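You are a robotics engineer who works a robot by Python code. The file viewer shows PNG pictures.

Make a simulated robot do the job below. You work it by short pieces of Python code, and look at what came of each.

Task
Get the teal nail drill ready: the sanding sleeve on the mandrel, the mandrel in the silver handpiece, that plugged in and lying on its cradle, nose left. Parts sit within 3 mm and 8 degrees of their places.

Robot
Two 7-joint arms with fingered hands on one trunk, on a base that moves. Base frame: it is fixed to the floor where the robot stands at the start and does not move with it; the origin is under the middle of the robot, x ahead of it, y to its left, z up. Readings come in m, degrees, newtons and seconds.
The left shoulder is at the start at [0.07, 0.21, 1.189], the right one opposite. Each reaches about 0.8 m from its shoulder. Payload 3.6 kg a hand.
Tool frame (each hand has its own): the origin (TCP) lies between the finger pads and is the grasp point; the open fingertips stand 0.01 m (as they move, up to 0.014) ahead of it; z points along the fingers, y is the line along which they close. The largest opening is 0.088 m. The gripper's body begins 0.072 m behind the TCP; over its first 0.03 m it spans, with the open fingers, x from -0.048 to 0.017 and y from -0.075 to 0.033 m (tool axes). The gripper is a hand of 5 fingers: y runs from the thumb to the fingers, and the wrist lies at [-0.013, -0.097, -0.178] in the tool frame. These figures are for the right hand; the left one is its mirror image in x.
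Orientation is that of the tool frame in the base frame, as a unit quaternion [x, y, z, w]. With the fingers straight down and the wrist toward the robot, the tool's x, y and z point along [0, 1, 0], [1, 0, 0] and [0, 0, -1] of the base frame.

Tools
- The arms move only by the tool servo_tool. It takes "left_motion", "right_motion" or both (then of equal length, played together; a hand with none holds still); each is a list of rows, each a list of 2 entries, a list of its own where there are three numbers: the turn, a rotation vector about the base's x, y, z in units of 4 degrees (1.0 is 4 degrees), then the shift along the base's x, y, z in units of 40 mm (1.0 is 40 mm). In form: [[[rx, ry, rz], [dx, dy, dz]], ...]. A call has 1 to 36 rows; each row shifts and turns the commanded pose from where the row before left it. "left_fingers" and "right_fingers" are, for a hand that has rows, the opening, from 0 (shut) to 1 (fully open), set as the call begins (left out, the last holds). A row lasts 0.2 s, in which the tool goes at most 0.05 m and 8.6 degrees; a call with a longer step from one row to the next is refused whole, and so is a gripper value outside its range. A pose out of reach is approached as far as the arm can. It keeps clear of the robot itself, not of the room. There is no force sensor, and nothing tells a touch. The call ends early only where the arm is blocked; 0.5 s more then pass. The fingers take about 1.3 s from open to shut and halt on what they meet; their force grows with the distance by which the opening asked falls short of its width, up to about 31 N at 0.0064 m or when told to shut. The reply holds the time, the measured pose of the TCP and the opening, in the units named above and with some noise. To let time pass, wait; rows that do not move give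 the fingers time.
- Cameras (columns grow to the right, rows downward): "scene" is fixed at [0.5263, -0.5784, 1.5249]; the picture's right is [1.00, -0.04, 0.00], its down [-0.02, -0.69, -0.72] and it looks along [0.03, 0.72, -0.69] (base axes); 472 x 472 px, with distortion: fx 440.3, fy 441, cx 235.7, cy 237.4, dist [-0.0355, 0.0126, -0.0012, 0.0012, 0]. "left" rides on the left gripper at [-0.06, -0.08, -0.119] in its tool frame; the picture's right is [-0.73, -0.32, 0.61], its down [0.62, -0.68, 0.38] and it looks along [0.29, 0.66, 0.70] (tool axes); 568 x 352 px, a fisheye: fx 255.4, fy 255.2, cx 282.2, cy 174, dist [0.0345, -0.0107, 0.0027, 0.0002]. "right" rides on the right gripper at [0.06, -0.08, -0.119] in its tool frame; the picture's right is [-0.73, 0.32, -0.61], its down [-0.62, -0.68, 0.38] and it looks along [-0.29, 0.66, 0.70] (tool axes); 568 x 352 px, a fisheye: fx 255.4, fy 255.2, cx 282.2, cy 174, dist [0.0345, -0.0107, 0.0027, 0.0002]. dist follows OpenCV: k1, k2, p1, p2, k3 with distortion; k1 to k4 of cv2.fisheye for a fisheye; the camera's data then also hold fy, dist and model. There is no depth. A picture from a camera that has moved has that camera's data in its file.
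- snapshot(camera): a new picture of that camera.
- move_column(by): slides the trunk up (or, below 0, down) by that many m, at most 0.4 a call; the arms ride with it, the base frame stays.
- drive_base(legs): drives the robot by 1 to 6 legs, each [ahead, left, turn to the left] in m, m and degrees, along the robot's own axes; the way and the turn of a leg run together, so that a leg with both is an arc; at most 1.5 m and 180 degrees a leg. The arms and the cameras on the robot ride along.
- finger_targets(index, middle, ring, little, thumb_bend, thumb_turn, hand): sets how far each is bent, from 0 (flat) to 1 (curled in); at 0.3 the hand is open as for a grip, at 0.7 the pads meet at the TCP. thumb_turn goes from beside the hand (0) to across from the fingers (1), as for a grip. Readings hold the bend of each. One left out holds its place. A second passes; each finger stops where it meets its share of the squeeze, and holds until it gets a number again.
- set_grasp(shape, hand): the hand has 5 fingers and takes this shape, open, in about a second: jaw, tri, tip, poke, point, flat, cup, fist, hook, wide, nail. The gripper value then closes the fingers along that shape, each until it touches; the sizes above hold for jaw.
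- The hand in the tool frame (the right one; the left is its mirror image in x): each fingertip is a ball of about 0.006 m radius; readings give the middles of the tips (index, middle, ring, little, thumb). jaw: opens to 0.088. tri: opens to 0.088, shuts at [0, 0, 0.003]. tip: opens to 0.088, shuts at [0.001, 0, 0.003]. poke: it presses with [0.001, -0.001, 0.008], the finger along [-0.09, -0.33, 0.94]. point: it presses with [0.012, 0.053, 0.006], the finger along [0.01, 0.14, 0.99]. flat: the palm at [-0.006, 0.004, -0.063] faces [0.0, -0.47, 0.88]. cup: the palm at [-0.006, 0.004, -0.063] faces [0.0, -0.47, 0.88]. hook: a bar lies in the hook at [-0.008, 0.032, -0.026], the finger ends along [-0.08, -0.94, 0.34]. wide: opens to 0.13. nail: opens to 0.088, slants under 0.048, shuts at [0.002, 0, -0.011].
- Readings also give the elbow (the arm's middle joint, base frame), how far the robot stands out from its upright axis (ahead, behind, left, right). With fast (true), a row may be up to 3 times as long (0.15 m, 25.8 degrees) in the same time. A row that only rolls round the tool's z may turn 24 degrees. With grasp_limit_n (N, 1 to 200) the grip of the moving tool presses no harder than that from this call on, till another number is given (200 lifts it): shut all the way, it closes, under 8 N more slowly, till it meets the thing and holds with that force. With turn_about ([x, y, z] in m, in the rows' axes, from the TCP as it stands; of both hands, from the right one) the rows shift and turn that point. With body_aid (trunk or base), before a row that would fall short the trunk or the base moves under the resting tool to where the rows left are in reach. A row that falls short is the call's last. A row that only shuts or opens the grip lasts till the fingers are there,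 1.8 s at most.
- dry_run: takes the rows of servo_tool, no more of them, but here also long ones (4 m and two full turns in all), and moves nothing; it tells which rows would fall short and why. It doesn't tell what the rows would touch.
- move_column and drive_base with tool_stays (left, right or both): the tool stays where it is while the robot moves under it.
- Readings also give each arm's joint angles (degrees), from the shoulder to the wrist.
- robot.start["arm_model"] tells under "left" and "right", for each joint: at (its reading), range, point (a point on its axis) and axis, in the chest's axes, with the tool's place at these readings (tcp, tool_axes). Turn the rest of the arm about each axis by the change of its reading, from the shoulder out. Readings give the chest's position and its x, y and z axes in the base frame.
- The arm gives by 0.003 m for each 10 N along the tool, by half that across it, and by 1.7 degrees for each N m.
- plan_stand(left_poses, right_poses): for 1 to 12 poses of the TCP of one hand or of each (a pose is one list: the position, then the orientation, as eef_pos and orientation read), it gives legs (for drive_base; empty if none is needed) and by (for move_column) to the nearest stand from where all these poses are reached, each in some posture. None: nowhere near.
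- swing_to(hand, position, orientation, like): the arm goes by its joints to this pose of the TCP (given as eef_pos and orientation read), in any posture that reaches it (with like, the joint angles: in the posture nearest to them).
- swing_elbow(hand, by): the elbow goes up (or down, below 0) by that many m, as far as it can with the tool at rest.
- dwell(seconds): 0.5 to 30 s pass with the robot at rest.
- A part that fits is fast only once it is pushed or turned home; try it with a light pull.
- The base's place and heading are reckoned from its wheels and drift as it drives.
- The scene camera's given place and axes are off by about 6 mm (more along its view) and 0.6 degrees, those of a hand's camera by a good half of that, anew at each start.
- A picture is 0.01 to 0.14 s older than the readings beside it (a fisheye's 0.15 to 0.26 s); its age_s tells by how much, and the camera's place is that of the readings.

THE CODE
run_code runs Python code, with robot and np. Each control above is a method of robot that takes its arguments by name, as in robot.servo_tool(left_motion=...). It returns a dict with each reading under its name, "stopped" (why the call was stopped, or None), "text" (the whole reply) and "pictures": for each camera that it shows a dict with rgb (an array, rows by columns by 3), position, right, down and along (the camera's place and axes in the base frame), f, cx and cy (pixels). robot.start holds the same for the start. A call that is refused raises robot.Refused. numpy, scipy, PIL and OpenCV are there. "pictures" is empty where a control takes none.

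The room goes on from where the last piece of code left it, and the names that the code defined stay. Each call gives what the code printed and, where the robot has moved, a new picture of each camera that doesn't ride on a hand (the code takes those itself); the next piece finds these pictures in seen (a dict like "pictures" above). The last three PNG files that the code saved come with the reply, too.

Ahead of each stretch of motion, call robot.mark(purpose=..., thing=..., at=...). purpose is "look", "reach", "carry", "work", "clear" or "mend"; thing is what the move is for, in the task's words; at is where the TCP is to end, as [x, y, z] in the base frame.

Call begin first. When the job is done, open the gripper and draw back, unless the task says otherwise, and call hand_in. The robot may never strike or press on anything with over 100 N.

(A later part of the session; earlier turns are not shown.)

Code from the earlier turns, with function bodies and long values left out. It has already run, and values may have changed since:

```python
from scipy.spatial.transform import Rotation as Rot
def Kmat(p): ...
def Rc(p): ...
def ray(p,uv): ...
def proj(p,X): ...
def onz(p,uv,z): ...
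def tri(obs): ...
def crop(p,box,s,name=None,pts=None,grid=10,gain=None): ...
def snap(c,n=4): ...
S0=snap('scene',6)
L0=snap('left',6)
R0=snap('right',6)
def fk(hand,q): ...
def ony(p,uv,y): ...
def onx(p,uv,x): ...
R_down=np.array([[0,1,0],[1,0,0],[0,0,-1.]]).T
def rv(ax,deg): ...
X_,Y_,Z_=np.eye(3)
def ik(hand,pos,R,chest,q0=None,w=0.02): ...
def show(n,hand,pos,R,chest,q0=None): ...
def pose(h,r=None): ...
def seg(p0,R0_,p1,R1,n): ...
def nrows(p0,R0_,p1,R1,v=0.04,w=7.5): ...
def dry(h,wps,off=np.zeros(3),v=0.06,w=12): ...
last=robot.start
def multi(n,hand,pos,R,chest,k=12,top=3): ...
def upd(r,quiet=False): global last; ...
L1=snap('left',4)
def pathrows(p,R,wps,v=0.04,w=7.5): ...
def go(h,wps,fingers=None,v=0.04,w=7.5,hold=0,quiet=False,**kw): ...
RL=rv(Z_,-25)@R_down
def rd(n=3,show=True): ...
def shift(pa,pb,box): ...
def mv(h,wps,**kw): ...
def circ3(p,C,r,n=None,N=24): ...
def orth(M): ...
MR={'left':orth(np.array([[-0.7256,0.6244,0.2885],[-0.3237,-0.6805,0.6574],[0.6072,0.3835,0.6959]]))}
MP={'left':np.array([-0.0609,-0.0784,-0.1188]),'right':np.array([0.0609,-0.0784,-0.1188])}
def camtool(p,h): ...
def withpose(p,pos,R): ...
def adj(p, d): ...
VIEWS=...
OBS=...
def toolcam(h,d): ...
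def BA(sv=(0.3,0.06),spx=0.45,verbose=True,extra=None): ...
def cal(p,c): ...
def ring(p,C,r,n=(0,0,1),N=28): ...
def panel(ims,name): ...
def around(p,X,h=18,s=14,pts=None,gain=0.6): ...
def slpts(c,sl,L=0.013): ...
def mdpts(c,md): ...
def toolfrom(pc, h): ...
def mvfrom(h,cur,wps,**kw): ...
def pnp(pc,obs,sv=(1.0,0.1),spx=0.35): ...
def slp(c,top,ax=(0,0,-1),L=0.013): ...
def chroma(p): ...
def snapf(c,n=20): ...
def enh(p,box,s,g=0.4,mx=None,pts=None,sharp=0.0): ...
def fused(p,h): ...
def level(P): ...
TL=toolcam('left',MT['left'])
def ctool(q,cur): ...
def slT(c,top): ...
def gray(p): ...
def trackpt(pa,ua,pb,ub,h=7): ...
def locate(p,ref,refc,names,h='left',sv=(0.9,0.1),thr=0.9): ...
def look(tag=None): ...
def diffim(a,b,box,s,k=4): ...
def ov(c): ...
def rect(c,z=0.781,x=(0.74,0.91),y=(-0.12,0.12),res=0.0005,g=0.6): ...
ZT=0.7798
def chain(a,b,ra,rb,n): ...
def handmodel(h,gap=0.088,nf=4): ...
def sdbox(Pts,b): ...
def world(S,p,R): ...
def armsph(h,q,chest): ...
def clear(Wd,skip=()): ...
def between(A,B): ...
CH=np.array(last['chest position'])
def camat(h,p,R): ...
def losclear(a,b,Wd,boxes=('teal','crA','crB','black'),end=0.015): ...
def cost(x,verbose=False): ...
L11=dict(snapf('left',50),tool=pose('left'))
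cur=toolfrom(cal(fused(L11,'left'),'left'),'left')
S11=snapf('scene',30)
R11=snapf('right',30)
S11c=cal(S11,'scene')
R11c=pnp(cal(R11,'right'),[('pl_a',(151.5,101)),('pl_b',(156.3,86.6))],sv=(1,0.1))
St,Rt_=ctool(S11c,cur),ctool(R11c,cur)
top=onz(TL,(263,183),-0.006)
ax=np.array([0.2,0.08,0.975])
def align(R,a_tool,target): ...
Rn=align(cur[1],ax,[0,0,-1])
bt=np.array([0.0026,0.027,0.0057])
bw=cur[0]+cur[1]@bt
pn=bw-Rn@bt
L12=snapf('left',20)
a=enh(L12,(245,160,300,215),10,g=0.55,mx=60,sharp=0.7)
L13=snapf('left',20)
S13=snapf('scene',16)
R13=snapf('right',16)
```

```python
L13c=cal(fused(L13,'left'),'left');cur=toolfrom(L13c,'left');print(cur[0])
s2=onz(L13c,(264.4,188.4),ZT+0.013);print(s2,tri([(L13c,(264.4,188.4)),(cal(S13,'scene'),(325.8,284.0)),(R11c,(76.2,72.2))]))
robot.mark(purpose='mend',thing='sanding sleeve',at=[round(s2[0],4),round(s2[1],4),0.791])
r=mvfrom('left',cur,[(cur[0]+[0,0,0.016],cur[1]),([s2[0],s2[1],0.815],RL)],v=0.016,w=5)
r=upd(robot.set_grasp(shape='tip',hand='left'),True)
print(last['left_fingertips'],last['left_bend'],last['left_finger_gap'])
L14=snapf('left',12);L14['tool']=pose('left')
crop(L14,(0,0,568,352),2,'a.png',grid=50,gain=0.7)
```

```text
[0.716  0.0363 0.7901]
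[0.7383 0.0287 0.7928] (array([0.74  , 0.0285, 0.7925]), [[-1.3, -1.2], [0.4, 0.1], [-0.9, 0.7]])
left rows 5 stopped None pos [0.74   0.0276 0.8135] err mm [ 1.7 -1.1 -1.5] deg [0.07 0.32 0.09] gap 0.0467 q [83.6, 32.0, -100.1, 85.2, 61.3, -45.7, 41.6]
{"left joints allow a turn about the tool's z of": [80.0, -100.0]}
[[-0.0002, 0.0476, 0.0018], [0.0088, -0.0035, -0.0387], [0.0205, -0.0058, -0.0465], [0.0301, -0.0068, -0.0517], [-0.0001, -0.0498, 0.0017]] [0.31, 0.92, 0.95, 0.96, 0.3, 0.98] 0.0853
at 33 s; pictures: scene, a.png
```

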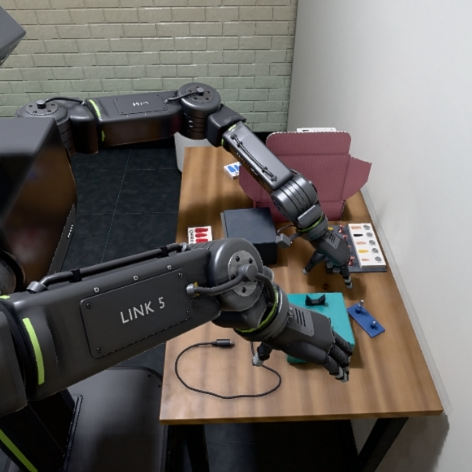

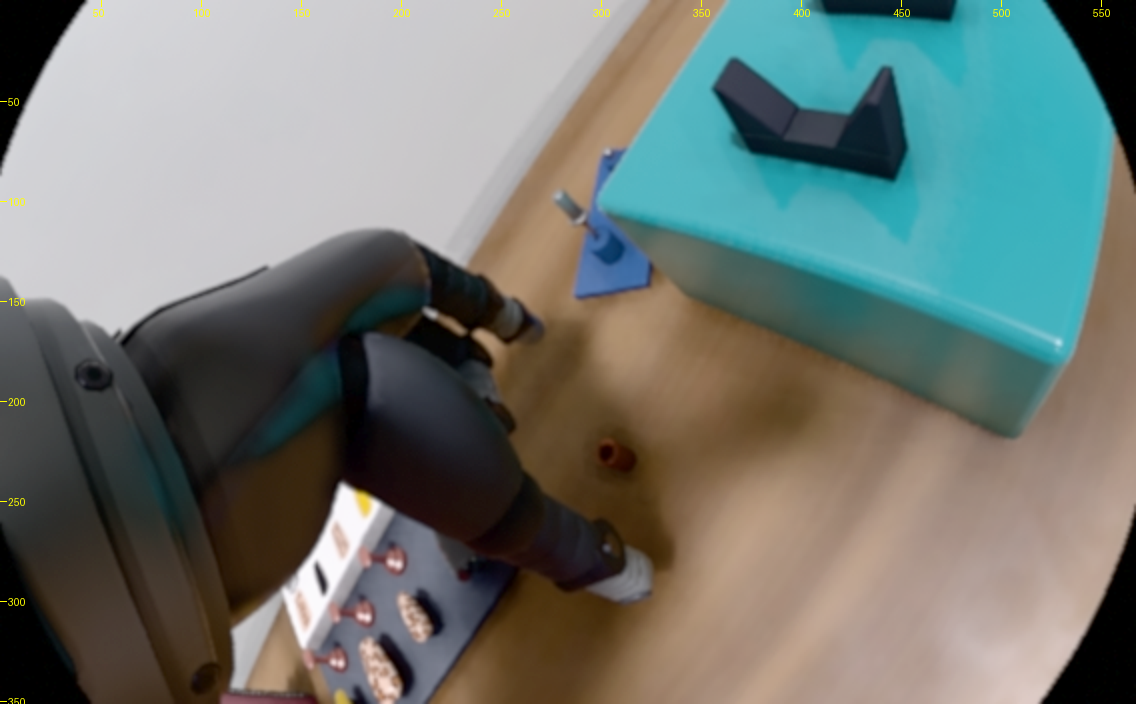

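```python
L14c=cal(fused(L14,'left'),'left');cur=toolfrom(L14c,'left');print(cur[0])
a=around(L14c,s2-[0,0,.006],h=16,s=16,gain=0.6)
tgt=np.array([0.739,0.0286,0.793])
r=mvfrom('left',cur,[(tgt,RL)],fingers=0.22,v=0.005,hold=3,grasp_limit_n=200)
print(last['left_fingertips'],last['left_bend'])
L15=snapf('left',20);L15['tool']=pose('left');S15=snapf('scene',16);R15=snapf('right',16)
panel([a,enh(L15,(255,180,315,255),8,g=0.6,mx=110,sharp=0.5)],'a.png')
enh(L14,(265,0,470,160),5,g=0.6,sharp=0.5).save('b.png')
enh(L15,(245,0,470,150),5,g=0.6,sharp=0.5).save('c.png')
```

```text
[0.7396 0.0291 0.8137]
left rows 8 stopped None pos [0.7397 0.027  0.7929] err mm [ 0.7 -1.6 -0.1] deg [ 0.17  0.38 -0.16] gap 0.0188 q [81.2, 31.3, -100.3, 83.7, 59.2, -44.0, 42.2]
{"left joints allow a turn about the tool's z of": [80.0, -100.0]}
[[0.0008, 0.0141, 0.003], [0.0068, -0.0028, -0.0395], [0.0219, -0.0062, -0.0459], [0.0301, -0.0068, -0.0517], [0.0006, -0.0155, 0.0022]] [0.63, 0.93, 0.95, 0.96, 0.62, 1.0]
at 35 s; pictures: scene, a.png, b.png, c.png
```

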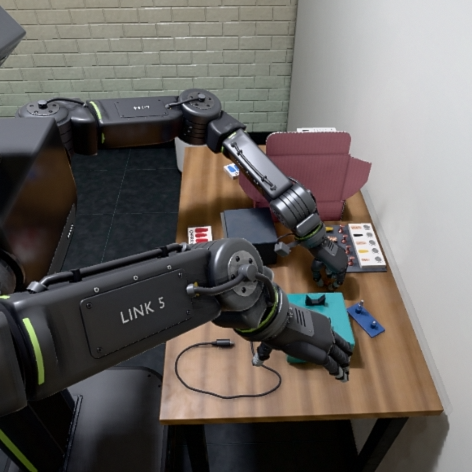

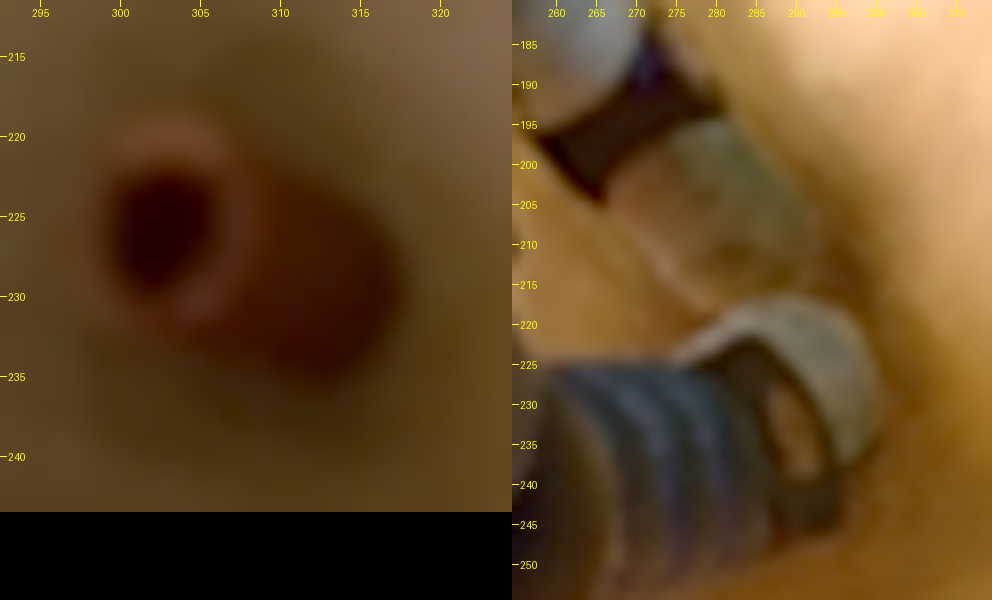

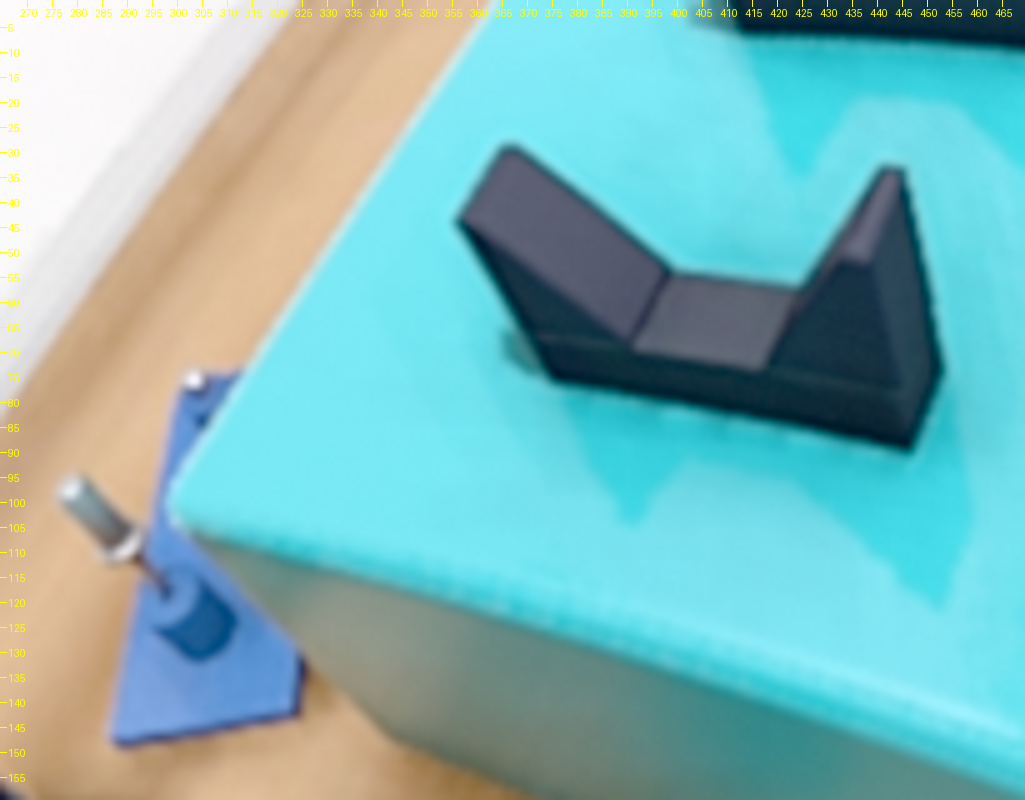

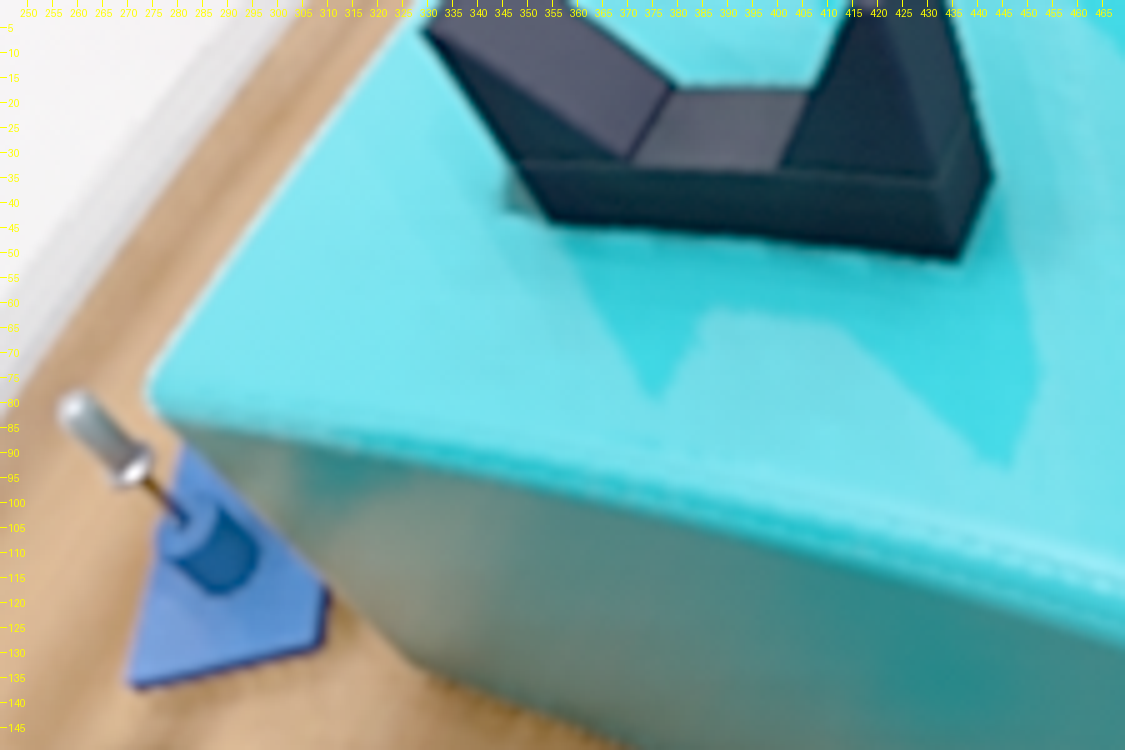

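```python
print(last['text'])
Lx=snapf('left',8);Sx=snapf('scene',8);Rx=snapf('right',8)
print(Lx['age_s'])
crop(Lx,(0,0,568,352),2,'a.png',grid=50,gain=0.7)
panel([enh(Sx,(295,255,350,300),11,g=0.6,mx=170,sharp=0.3),enh(Rx,(48,55,98,100),11,g=0.6,mx=170,sharp=0.7)],'b.png')
crop(Sx,(150,180,450,430),4,'c.png',grid=20,gain=0.8)
```

```text
time: 35.2
left_eef_pos: [0.7397, 0.027, 0.7929]
left_orientation: [0.844, 0.536, -0.002, -0.003]
left_finger_gap: 0.0188
left_shape: tip
left_bend: [0.63, 0.93, 0.95, 0.96, 0.62, 1.0]
left_fingertips: [[0.0008, 0.0141, 0.003], [0.0068, -0.0028, -0.0395], [0.0219, -0.0062, -0.0459], [0.0301, -0.0068, -0.0517], [0.0006, -0.0155, 0.0022]]
left_joint angles: [81.2, 31.3, -100.3, 83.7, 59.2, -44.0, 42.2]
left_elbow: [0.4676, 0.2901, 1.054]
right_eef_pos: [0.6115, -0.2895, 1.0285]
right_orientation: [0.708, 0.707, -0.001, -0.001]
right_finger_gap: 0.0876
right_shape: jaw
right_bend: [0.3, 0.3, 0.3, 0.3, 0.3, 0.97]
right_fingertips: [[0.0052, 0.0487, 0.0026], [-0.0086, 0.0503, 0.0035], [-0.0231, 0.0496, 0.0002], [-0.0359, 0.0478, -0.0167], [-0.0006, -0.0499, 0.001]]
right_joint angles: [-20.2, 134.8, 25.4, 122.9, 89.8, -45.1, 64.5]
right_elbow: [0.2956, -0.476, 1.3016]
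left joints allow a turn about the tool's z of: [80.0, -100.0]
trunk travel left (down, up): [-0.635, 0.305]
robot x, y, heading: [0.1245, -0.0538, 0.0]
stands out: [0.658, 0.267, 0.416, 0.498]
chest position: [0.1275, -0.0572, 1.1026]
chest axes: [[1.0, -0.0005, -0.0029], [0.0005, 1.0, 0.0004], [0.0029, -0.0004, 1.0]]
0.235
at 35 s; pictures: a.png, b.png, c.png
```

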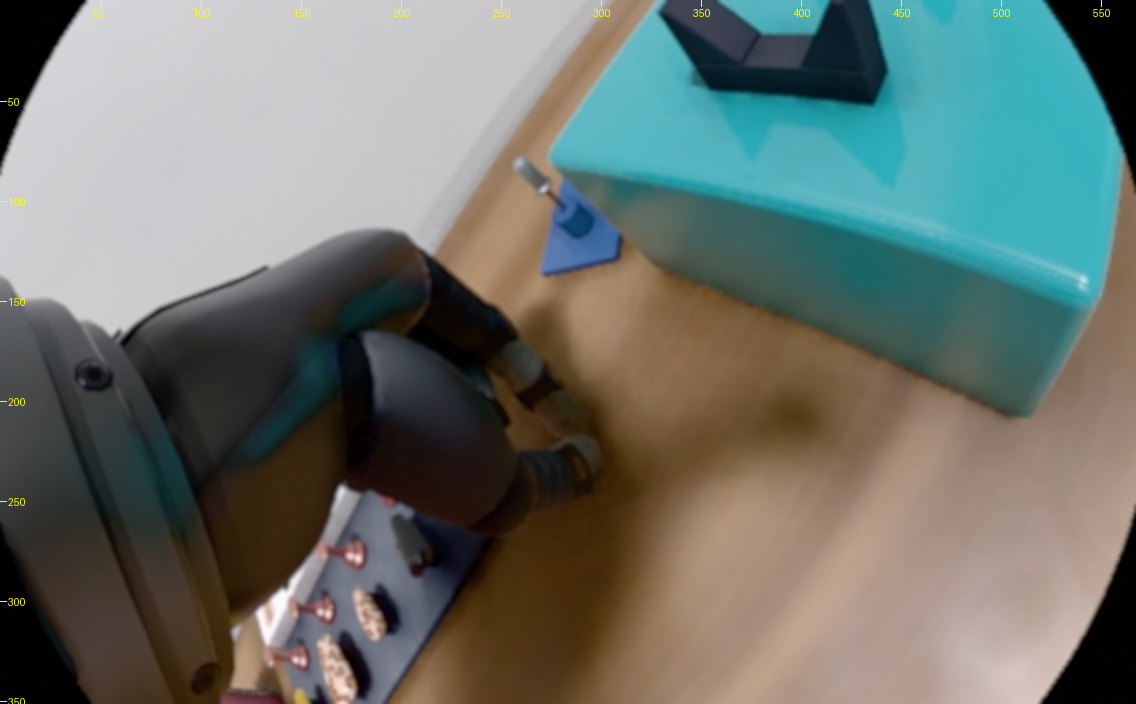

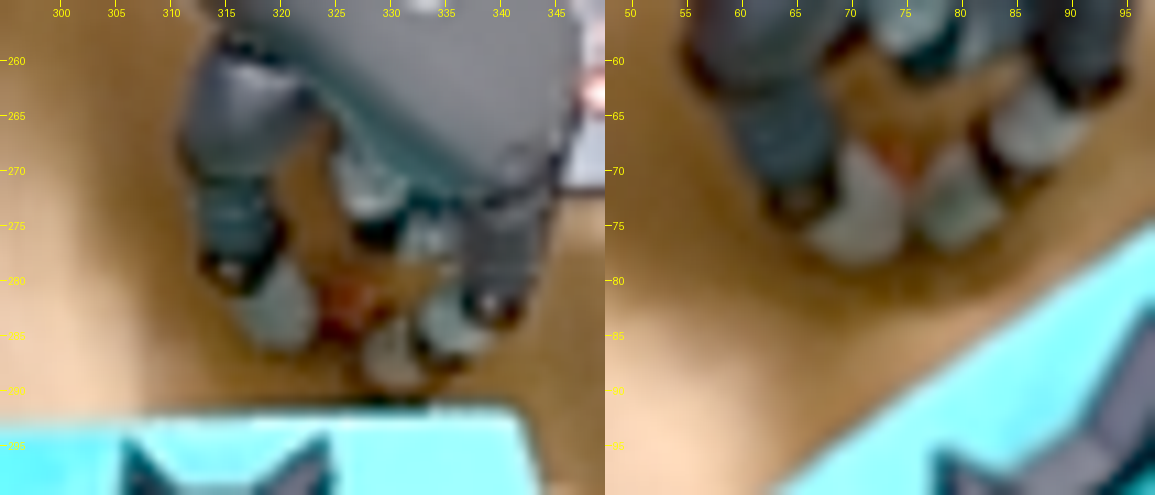

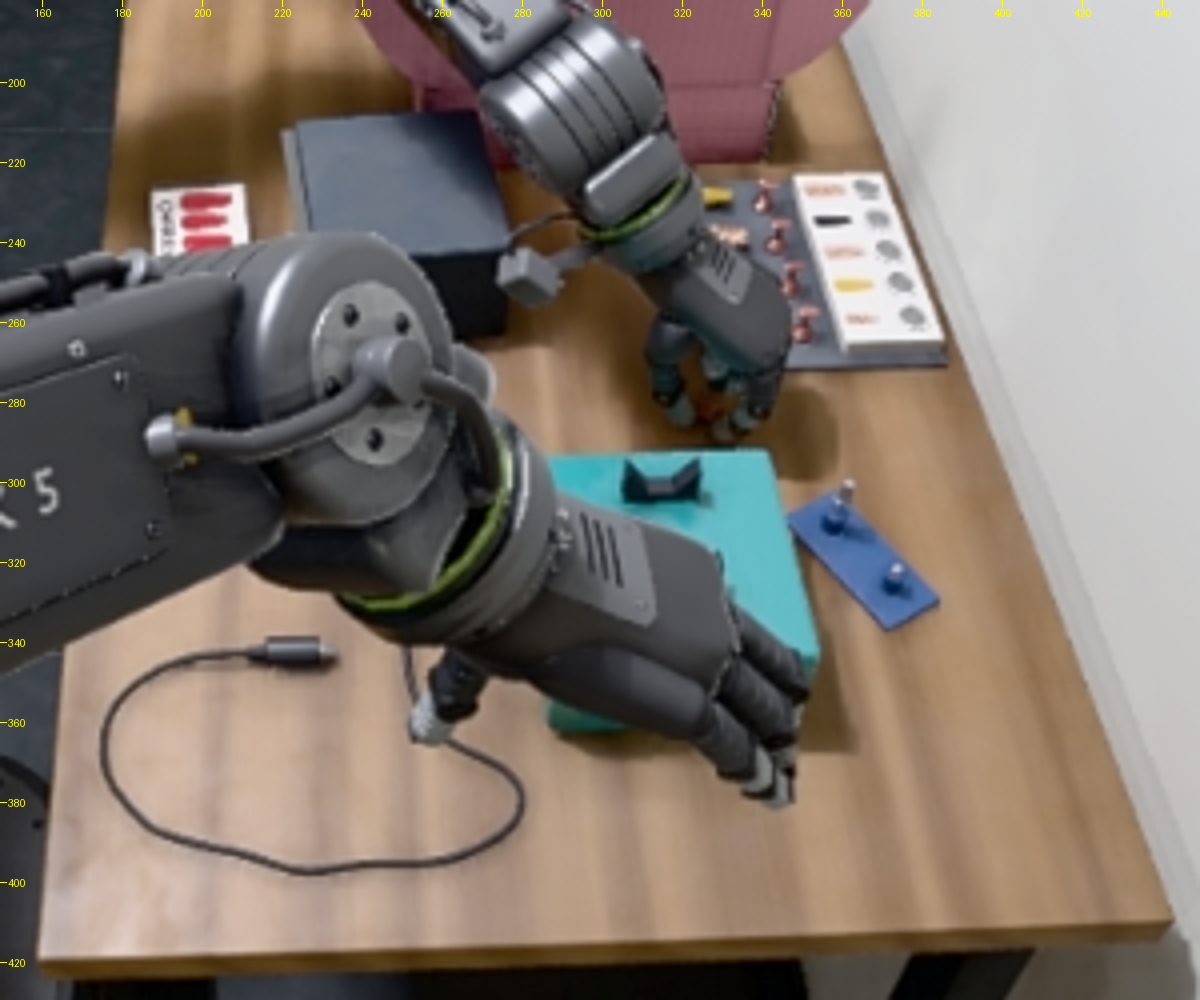

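```python
rd(1);print(last['left_fingertips'],last['left_finger_gap'])
L15=snapf('left',20);L15['tool']=pose('left');S15=snapf('scene',16);R15=snapf('right',16)
enh(L15,(240,170,330,270),10,g=0.6,mx=110,sharp=0.5).save('a.png')
panel([enh(S15,(310,268,340,298),19,g=0.6,mx=130,sharp=0.3),enh(R15,(60,57,90,87),19,g=0.6,mx=130,sharp=0.7)],'b.png')
```

```text
35.7 [0.7398, 0.027, 0.7929] [0.844, 0.536, -0.002, -0.003] [0.6115, -0.2895, 1.0285] [0.1275, -0.0572, 1.1026] [81.2, 31.3, -100.3, 83.7, 59.2, -44.0, 42.2]
[[0.0003, 0.0163, 0.0027], [0.0068, -0.0028, -0.0395], [0.0204, -0.0069, -0.0477], [0.0311, -0.0062, -0.0522], [0.0003, -0.0162, 0.0021]] 0.02
at 36 s; pictures: scene, a.png, b.png
```

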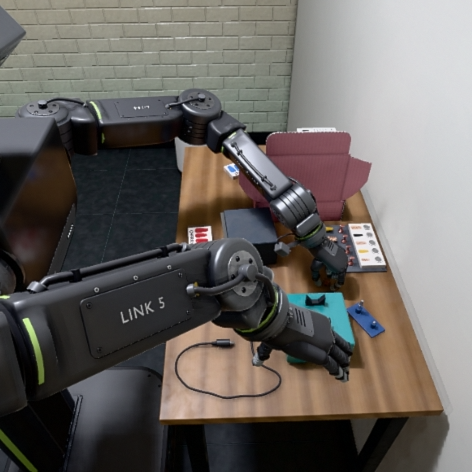

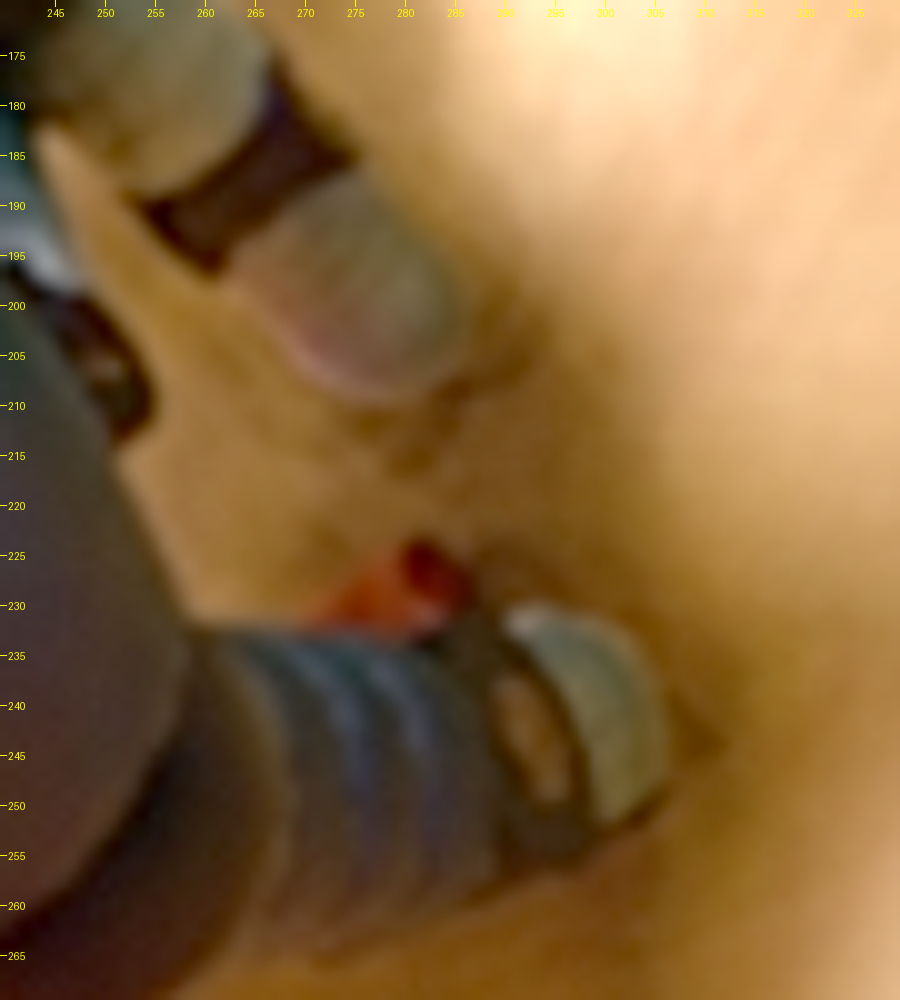

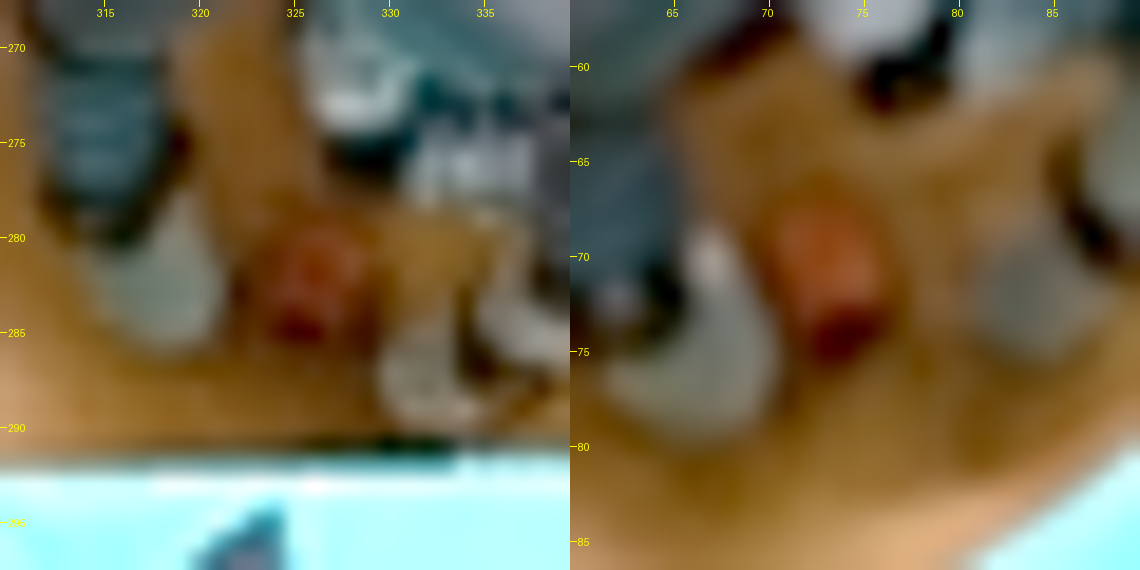

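```python
c13=toolfrom(L13c,'left');S13t=ctool(cal(S13,'scene'),c13);R13t=ctool(R11c,c13)
for n,a_,b_ in [('tip',(314,268.3),(57.5,62)),('dip',(317,273.5),(62,66)),('mid',(322,274.5),(68.5,64.5)),('pip',(328.3,275),(76,62))]:
    print(n,*tri([(S13t,a_),(R13t,b_)]))
for v,p in dict(L14=L14,L15=L15).items(): VIEWS[v]=(fused(p,'left'),'left','B')
for n,uv in dict(A_far_my=(365.5,27.8),A_far_py=(355.3,43),A_near_my=(445,32.7),A_near_py=(438.3,52),A_near_base_py=(446.7,90),A_near_base_my=(453.3,73.5),pl_c=(286.2,147.3),pl_d=(323.3,141.3)).items(): OBS[n]['L14']=uv
for n,uv in dict(A_far_py=(328,5.5),A_near_base_py=(436,52.3),A_near_base_my=(443.3,35),pl_c=(269.3,136),pl_d=(308,127.7)).items(): OBS[n]['L15']=uv
OBS['A_far_base_py']=dict(L14=(375,76),L15=(354.5,44.2),L2=(438.3,225.3))
OBS['A_fl_far_py']=dict(L14=(390.7,69.3),L15=(370,31.5),L6=(443,289.5),L2=(454,232))
OBS['A_fl_far_my']=dict(L14=(399,53.7),L15=(380,17.3),L6=(456.3,268),L2=(461,216.5))
OBS['A_fl_near_py']=dict(L14=(417.3,73.5),L15=(400,33),L6=(470.5,307),L2=(473.5,241.5))
OBS['m2_top']=dict(L14=(278.3,97.0),L15=(259.0,80.5),S0=(361.8,300.3))
OBS['m2_fl']=dict(L14=(288.8,108.3),L15=(270.7,93.0),S0=(359.9,305.0))
OBS['boss_top']=dict(L14=(299,119),L15=(282,105),L3=(313,290),L4=(279.5,295))
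def level(P):
    fl=[P[n][2] for n in P if '_fl_' in n];tp=[P[n][2] for n in P if n[:2] in('A_','B_') and 'base' not in n and '_fl' not in n];pl=[P[n][2] for n in P if n.startswith('pl_')]
    return np.r_[(fl-np.mean(fl))/0.0002,(tp-np.mean(tp))/0.0004,(pl-np.mean(pl))/0.0004]
MT,PT,CAMS=BA(sv=(0.8,0.1),extra=level)
TL=toolcam('left',MT['left']);TR=toolcam('right',MT['right'])
cur=toolfrom(CAMS['L15'],'left');print('\n',cur[0],toolfrom(CAMS['L14'],'left')[0])
print('standing sleeve top',tri([(CAMS['L14'],(302.8,225.6)),(cal(fused(L13,'left'),'left'),(264.4,188.4)),(cal(S13,'scene'),(325.8,284.0))]))
```

```text
tip [-0.0063 -0.0095 -0.0386] [[-0.0, 0.4], [-0.1, -0.5]]
dip [-0.0021 -0.0005 -0.0261] [[-0.0, 0.0], [-0.0, -0.1]]
mid [-0.0033  0.0102 -0.0284] [[-0.1, 0.3], [-0.1, -0.4]]
pip [-0.0026  0.023  -0.0312] [[-0.1, 0.6], [-0.2, -0.8]]
cost 62.40535160282451 n 425
{'left': array([ 2.6515,  4.0674,  4.5422, -0.184 , -0.2119,  0.06  ]), 'right': array([ 1.703 , -0.9823, -2.7734, -0.1371,  0.1328,  0.0233]), 'scene': array([-0.0379,  3.2746, -0.5521, -0.153 , -0.2336, -0.1267])} [ 0.6015  1.1579 -0.0472 -0.1722]
{'L0': [-0.02, 0.1, 0.21, -0.0, -0.03, 0.05], 'R0': [0.09, 0.01, -0.08, -0.0, 0.01, 0.0], 'L1': [-0.29, 0.14, -0.16, 0.01, -0.02, 0.03], 'R1': [-0.29, -0.01, -0.51, -0.01, -0.02, -0.0], 'L2': [-0.16, -0.17, 0.74, 0.01, 0.04, -0.04], 'L3': [-0.22, 0.55, -0.87, -0.08, -0.02, 0.03], 'L4': [0.14, 0.21, -0.03, -0.01, -0.01, -0.07], 'L6': [-0.18, -0.26, 1.53, 0.15, -0.05, 0.03], 'L14': [0.2, -0.65, -0.03, -0.05, 0.04, -0.04], 'L15': [0.43, -0.29, -0.31, 0.0, -0.0, -0.01]}
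mand_top [793.8 -39.  822.2] {'S0': [0.4, -0.1], 'R0': [-0.1, -0.2], 'L0': [-0.0, -0.2], 'L1': [-0.2, -0.2], 'R1': [0.3, 0.1], 'L2': [0.0, -0.1], 'L3': [-0.1, 0.2], 'L4': [0.3, 0.1]}
mand_fl [794.8 -38.8 808. ] {'L1': [-0.3, -0.3], 'R1': [0.1, -0.2], 'L2': [0.5, 0.3], 'L3': [0.4, -0.0], 'L4': [-0.3, -0.2], 'L6': [-0.1, 0.1]}
sleeve_top [815.8 -77.9 808.5] {'S0': [-0.1, 0.1], 'R0': [0.3, 0.3], 'L0': [0.1, 0.2], 'L1': [0.1, 0.4], 'R1': [0.1, 0.2], 'L2': [-0.0, -0.2], 'L3': [0.1, 0.0], 'L4': [-0.3, 0.0]}
pl_a [ 808.  -102.1  782.7] {'S0': [-0.3, 0.1], 'L0': [0.5, 0.5], 'L1': [0.5, 0.1], 'R1': [0.0, 0.2], 'L2': [0.0, 0.3], 'L3': [0.1, 0.3], 'L4': [-0.5, -0.2], 'L6': [-0.2, -0.4]}
pl_b [840.4 -84.8 782.7] {'S0': [-0.0, -0.2], 'R1': [-0.0, -0.0], 'L3': [-0.0, 0.1], 'L6': [0.0, -0.2]}
pl_c [802.8 -14.5 783.2] {'L0': [-0.3, -0.5], 'L1': [-0.4, -0.1], 'R1': [0.2, 0.2], 'L2': [0.1, -0.1], 'L3': [0.1, -0.0], 'L4': [0.1, 0.1], 'L6': [0.3, -0.5], 'L14': [-0.2, 0.5], 'L15': [0.0, 0.3]}
pl_d [771.  -31.5 782.5] {'S0': [-0.6, 0.0], 'L0': [-0.2, -0.1], 'L1': [0.2, 0.2], 'L3': [-0.6, 0.1], 'L14': [0.2, -0.2], 'L15': [-0.0, -0.1]}
A_far_my [711.6 -63.9 863. ] {'L1': [0.4, -0.6], 'R1': [0.1, -0.3], 'L2': [-0.1, 0.0], 'L0': [0.4, -0.2], 'L6': [0.4, 0.0], 'L14': [-0.4, 0.4]}
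A_near_my [676.1 -63.5 863.1] {'L1': [0.1, 0.3], 'L2': [-0.1, 0.4], 'L0': [0.3, -0.1], 'L6': [-0.0, -0.2], 'L14': [-0.1, -0.1]}
A_near_base_py [676.4 -54.1 841.4] {'L1': [-0.2, 0.1], 'L2': [0.3, -0.2], 'L0': [-0.4, 0.0], 'L14': [0.1, 0.2], 'L15': [-0.1, -0.1]}
B_far_my [ 711.1 -117.5  863.1] {'L1': [-0.0, -0.3], 'R1': [-0.0, -0.2], 'L2': [-0.1, 0.3], 'L3': [0.2, -0.3], 'L0': [-0.2, 0.0], 'L6': [0.0, 0.3]}
B_near_my [ 675.9 -117.4  863.1] {'L1': [-0.0, 0.2], 'L2': [-0.1, -0.1], 'L0': [0.3, 0.2]}
B_near_base_py [ 676.  -107.6  841.8] {'L1': [-0.3, 0.5], 'L2': [0.1, 0.1], 'L0': [-0.6, 0.2], 'L6': [0.1, -0.3]}
B_far_base_py [ 711.4 -108.   841.4] {'L2': [-0.0, 0.0], 'L3': [0.2, 0.0], 'L6': [-0.2, 0.0]}
B_fl_far_my [ 699.6 -117.   848.8] {'L2': [0.4, -0.1], 'L3': [-0.1, -0.0], 'L1': [0.2, -0.3], 'L6': [-0.1, 0.2]}
B_fl_near_my [ 687.4 -117.1  848.8] {'L2': [0.1, -0.1], 'L3': [-0.4, -0.1], 'L6': [0.3, 0.1]}
B_fl_far_py [ 699.7 -107.7  848.8] {'L2': [0.2, -0.2], 'L3': [0.0, -0.0], 'L6': [-0.1, 0.2]}
B_fl_near_py [ 687.5 -107.7  848.7] {'L2': [0.0, -0.1], 'L3': [0.3, 0.2], 'L6': [-0.4, -0.1]}
A_far_py [711.7 -54.2 863.1] {'S0': [0.2, 0.3], 'R1': [0.1, -0.2], 'R0': [-0.1, -0.4], 'L2': [0.0, 0.4], 'L6': [0.2, -0.3], 'L14': [0.0, 0.4], 'L15': [-0.1, -0.2]}
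A_near_py [676.1 -53.8 862.7] {'S0': [-0.1, 0.5], 'R1': [-0.6, 0.4], 'L2': [0.0, 0.5], 'L6': [0.2, -0.1], 'L14': [-0.5, -0.2]}
A_near_base_my [676.3 -63.1 841.5] {'S0': [-0.1, -0.3], 'R1': [-0.1, 0.6], 'R0': [0.0, 0.1], 'L14': [0.1, 0.2], 'L15': [-0.2, -0.2]}
B_far_py [ 711.4 -108.   862.7] {'S0': [0.1, 0.1], 'R1': [-0.2, -0.2], 'R0': [-0.0, -0.2], 'L2': [-0.4, 0.0], 'L3': [-0.0, 0.0], 'L6': [0.3, -0.2]}
B_near_py [ 676.4 -107.5  863. ] {'S0': [-0.0, 0.1], 'R1': [-0.1, -0.1], 'L2': [-0.0, -0.0]}
B_near_base_my [ 676.9 -116.3  839.8] {'S0': [0.1, -0.1], 'R1': [-0.0, -0.1], 'R0': [-0.0, 0.4]}
socket [ 632.9 -119.2  808.6] {'R0': [0.1, 0.0], 'L0': [-0.0, -0.0], 'R1': [-0.1, 0.0]}
A_far_base_py [711.1 -53.9 842.3] {'L14': [0.1, -0.1], 'L15': [0.1, -0.0], 'L2': [-0.3, 0.1]}
A_fl_far_py [700.2 -54.3 848.9] {'L14': [0.3, -0.7], 'L15': [0.4, 0.6], 'L6': [-0.5, 0.4], 'L2': [-0.2, -1.1]}
A_fl_far_my [700.1 -63.4 848.7] {'L14': [0.1, 0.2], 'L15': [-0.0, -0.3], 'L6': [-0.3, 0.1], 'L2': [0.4, -0.1]}
A_fl_near_py [687.8 -54.2 848.8] {'L14': [0.2, -0.6], 'L15': [0.1, 0.3], 'L6': [-0.1, 0.3], 'L2': [-0.5, -0.3]}
m2_top [795.6 -40.6 822.2] {'L14': [0.2, 0.0], 'L15': [-0.2, 0.0], 'S0': [0.1, -0.0]}
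m2_fl [795.5 -39.5 808.4] {'L14': [0.2, 0.0], 'L15': [0.1, -0.0], 'S0': [0.5, -0.9]}
boss_top [796.  -38.5 794. ] {'L14': [-0.5, -0.0], 'L15': [-0.1, -0.1], 'L3': [-0.3, -0.2], 'L4': [1.1, 0.3]}
left [-0.   0.7] left [0.6 0.2] left [-0.9  2. ] left [ 0.6 -0.7] left [ 0.2 -1.1] left [ 0.5 -0.2] left [-0.2  0.1] right [0.6 0.7] right [-0.1 -0.2] right [-0.   0.4] right [ 0.1 -0.9] 
 [0.7391 0.028  0.7926] [0.7395 0.0285 0.8137]
standing sleeve top (array([0.7391, 0.0285, 0.7928]), [[0.3, 0.9], [-0.6, -0.9], [-0.0, 0.1]])
at 36 s; pictures: none, as the robot has not moved
```

```python
def handmodel(h,gap=0.088,nf=4):
    g=gap/2+0.006;S=[(-0.013,-0.097,-0.178,0.054)]+chain((-0.013,-0.075,-0.149),(-0.013,-0.052,-0.119),0.042,0.035,3)
    for x in (-0.028,-0.014,0.0): S+=chain((x,-0.035,-0.105),(x,0.018,-0.062),0.021,0.018,4)
    for i,x in enumerate((0.006,-0.009,-0.023,-0.037)):
        dz=[0,0,-0.002,-0.012][i]
        if i<nf:
            xt=0 if nf==1 else x
            pip=(x,0.028+0.55*g,-0.018-0.2*g+dz);S+=chain((x,0.03,-0.055+dz),pip,0.011,0.009,3)+chain(pip,(xt,g,0.003+dz*1.4),0.0085,0.006,4)
        else: S+=chain((x,0.028,-0.058+dz),(x,0.021,-0.024+dz),0.011,0.008,3)+chain((x,0.01,-0.024+dz),(x*0.95,-0.001,-0.026+dz),0.0075,0.007,2)+[(x*0.9,-0.006,-0.043+dz,0.007)]
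    S+=chain((0,-0.03,-0.085),(0,-0.022-0.5*g,-0.04),0.02,0.012,3)+chain((0,-0.022-0.5*g,-0.04),(0,-g,0.002),0.011,0.007,5)
    cp=MP['right'];al=MR['right'][:,2]
    S+=[(*(cp-0.011*al),0.025)]+chain(cp-0.02*al,(0.02,-0.075,-0.14),0.012,0.012,3)
    S=np.array(S)
    if h=='left': S[:,0]*=-1
    return S
S15c=cal(S15,'scene');R15c=pnp(cal(R15,'right'),[('pl_a',(151.5,101)),('pl_b',(156.3,86.6))],sv=(1,0.1))
e1=onz(CAMS['L15'],(283.2,227.5),ZT+0.0045);print('open end',e1,onz(S15c,(325.4,284.6),ZT+0.0045),onz(R15c,(73.9,74.3),ZT+0.0045))
print('far end',onz(S15c,(326.4,280.6),ZT+0.0045),onz(R15c,(72.5,69),ZT+0.0045))
def Rlean(yaw,lean,roll=0): # lean>0: little-finger side down (left hand); about the pinch axis
    return rv(Z_,yaw)@rv(Y_,roll)@rv(X_,-lean)@R_down
HL=handmodel('left',0.016,1);body=HL[np.linalg.norm(HL[:,:3],axis=1)>0.026]
def report(n,p,R,skip=(),q0=None):
    q,e,a,mg,el=ik('left',p,R,CH,q0 if q0 is not None else last['left_joint angles'])
    c=clear(np.vstack([world(body,p,R),armsph('left',q,CH)]),skip);k=sorted(c,key=c.get)[:3]
    print(n,np.round(q).astype(int),f'e{e*1000:.0f} m{mg:.0f}',{x:round(c[x]*1000) for x in k})
for lean in [25,30,35,40]: report(f'pick {lean}',np.array([0.744,0.038,0.788]),Rlean(-22,lean))
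for lean in [-50,-58]:
    for yaw in [20,0,-30,-60,-90,-110,-130,-150]: report(f'mount {lean} yaw {yaw}',np.array([0.7956,-0.04,0.828]),Rlean(yaw,lean),skip=('mandrel',))
```

```text
pnp d [ 0.6  -0.15  0.25  0.01  0.05  0.02] res [[0.2, 0.1], [-0.0, -0.2]]
open end [0.742  0.034  0.7843] [0.7406 0.0343 0.7843] [0.7408 0.0333 0.7843]
far end [0.7448 0.0456 0.7843] [0.7464 0.0449 0.7843]
pick 25 [ 61  33 -71  72  83 -44  15] e0 m37 {'pink': -49, 'card': -1, 'table': 14}
pick 30 [ 60  33 -68  69  89 -44   9] e0 m37 {'pink': -50, 'card': -5, 'table': 11}
pick 35 [ 57  32 -64  66  95 -45   4] e0 m36 {'pink': -51, 'card': -10, 'table': 8}
pick 40 [ 56  31 -63  62 103 -46  -1] e0 m35 {'pink': -53, 'card': -14, 'table': 4}
mount -50 yaw 20 [  82  -23 -129   19   66  -81   52] e32 m0 {'teal': 17, 'pin': 36, 'table': 46}
mount -50 yaw 0 [ 73 -23 -90  17  19 -78  36] e9 m0 {'teal': 7, 'crB': 25, 'pin': 29}
mount -50 yaw -30 [  80    1 -106   62   26  -71   37] e0 m10 {'teal': -7, 'crB': -1, 'crA': 16}
mount -50 yaw -60 [ 63  17 -77  79  14 -52   0] e0 m29 {'teal': -7, 'crA': 3, 'pin': 25}
mount -50 yaw -90 [ 69  26 -84  76  59 -24 -48] e0 m49 {'pink': -5, 'teal': 2, 'crA': 12}
mount -50 yaw -110 [ 72  24 -86  63 -58  31  62] e0 m47 {'pink': -22, 'teal': -4, 'crA': 18}
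mount -50 yaw -130 [ 74  13 -87  35 -37  60  30] e0 m21 {'teal': -4, 'pink': 0, 'crA': 25}
mount -50 yaw -150 [  78    2 -105   11  -18   81   11] e20 m0 {'teal': -6, 'wall': 35, 'crA': 36}
mount -58 yaw 20 [  82  -23 -135   22   68  -81   49] e38 m0 {'teal': 17, 'pin': 34, 'table': 36}
mount -58 yaw 0 [ 71 -23 -90  19  12 -81  34] e16 m0 {'teal': 4, 'crB': 17, 'pin': 26}
mount -58 yaw -30 [ 73  -1 -97  59  11 -76  30] e0 m5 {'teal': -26, 'crB': 0, 'crA': 13}
mount -58 yaw -60 [ 58  16 -75  80   1 -53   0] e0 m28 {'teal': -23, 'crA': -8, 'pin': 23}
mount -58 yaw -90 [ 65  27 -83  79  39 -19 -36] e0 m50 {'teal': -2, 'pink': 0, 'crA': 5}
mount -58 yaw -110 [ 70  27 -88  67 -49  23  49] e0 m50 {'pink': -24, 'teal': -9, 'crA': 14}
mount -58 yaw -130 [ 70  17 -83  41 -35  55  22] e0 m26 {'pink': -10, 'teal': -9, 'card': 19}
mount -58 yaw -150 [ 75   3 -98  11 -19  81   4] e19 m0 {'teal': -7, 'card': 18, 'table': 36}
at 36 s; pictures: none, as the robot has not moved
```

```python
def lidpts(y0,tilt):
    n=np.array([0,np.cos(np.radians(tilt)),-np.sin(np.radians(tilt))]);out=[]
    for uv in [(268,133),(350,133),(266,155),(349,155),(239,168),(372,165),(262.5,201),(342,201),(252,201),(240,180)]:
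        o,d=ray(CAMS['S0'],uv);t=((np.array([0,y0,0.85])-o)@n)/(d@n);out.append(o+t*d)
    return np.array(out)
LP=lidpts(0.25,20);print(LP)
a=crop(L0,(150,130,360,352),3,gain=0.6,grid=20,pts=proj(CAMS['L0'],LP))
b=crop(L1,(100,200,330,352),3,gain=0.6,grid=20,pts=proj(CAMS['L1'],LP))
panel([a,b],'a.png')
crop(S0,(225,115,385,235),6,'b.png',gain=0.8)
crop(R0,(0,0,140,90),7,'c.png',gain=0.6,pts=proj(CAMS['R0'],LP))
for lean in [0,25]:
    q,e,a,mg,el=ik('left',np.array([0.744,0.038,0.788]),Rlean(-22,lean),CH,last['left_joint angles']);print(lean,fk('left',q)[1][[3,5]]+CH)
```

```text
[[0.6271 0.3048 1.0006]
 [0.816  0.3038 0.9978]
 [0.6234 0.2875 0.953 ]
 [0.8183 0.2863 0.9498]
 [0.5603 0.2774 0.9252]
 [0.8756 0.2778 0.9264]
 [0.6166 0.249  0.8473]
 [0.8113 0.2476 0.8433]
 [0.5911 0.2492 0.8478]
 [0.5624 0.2674 0.8978]]
0 [[0.4561 0.2905 1.0176]
 [0.6589 0.086  0.9658]]
25 [[0.4354 0.3003 0.98  ]
 [0.6866 0.1546 0.9438]]
at 36 s; pictures: a.png, b.png, c.png
```

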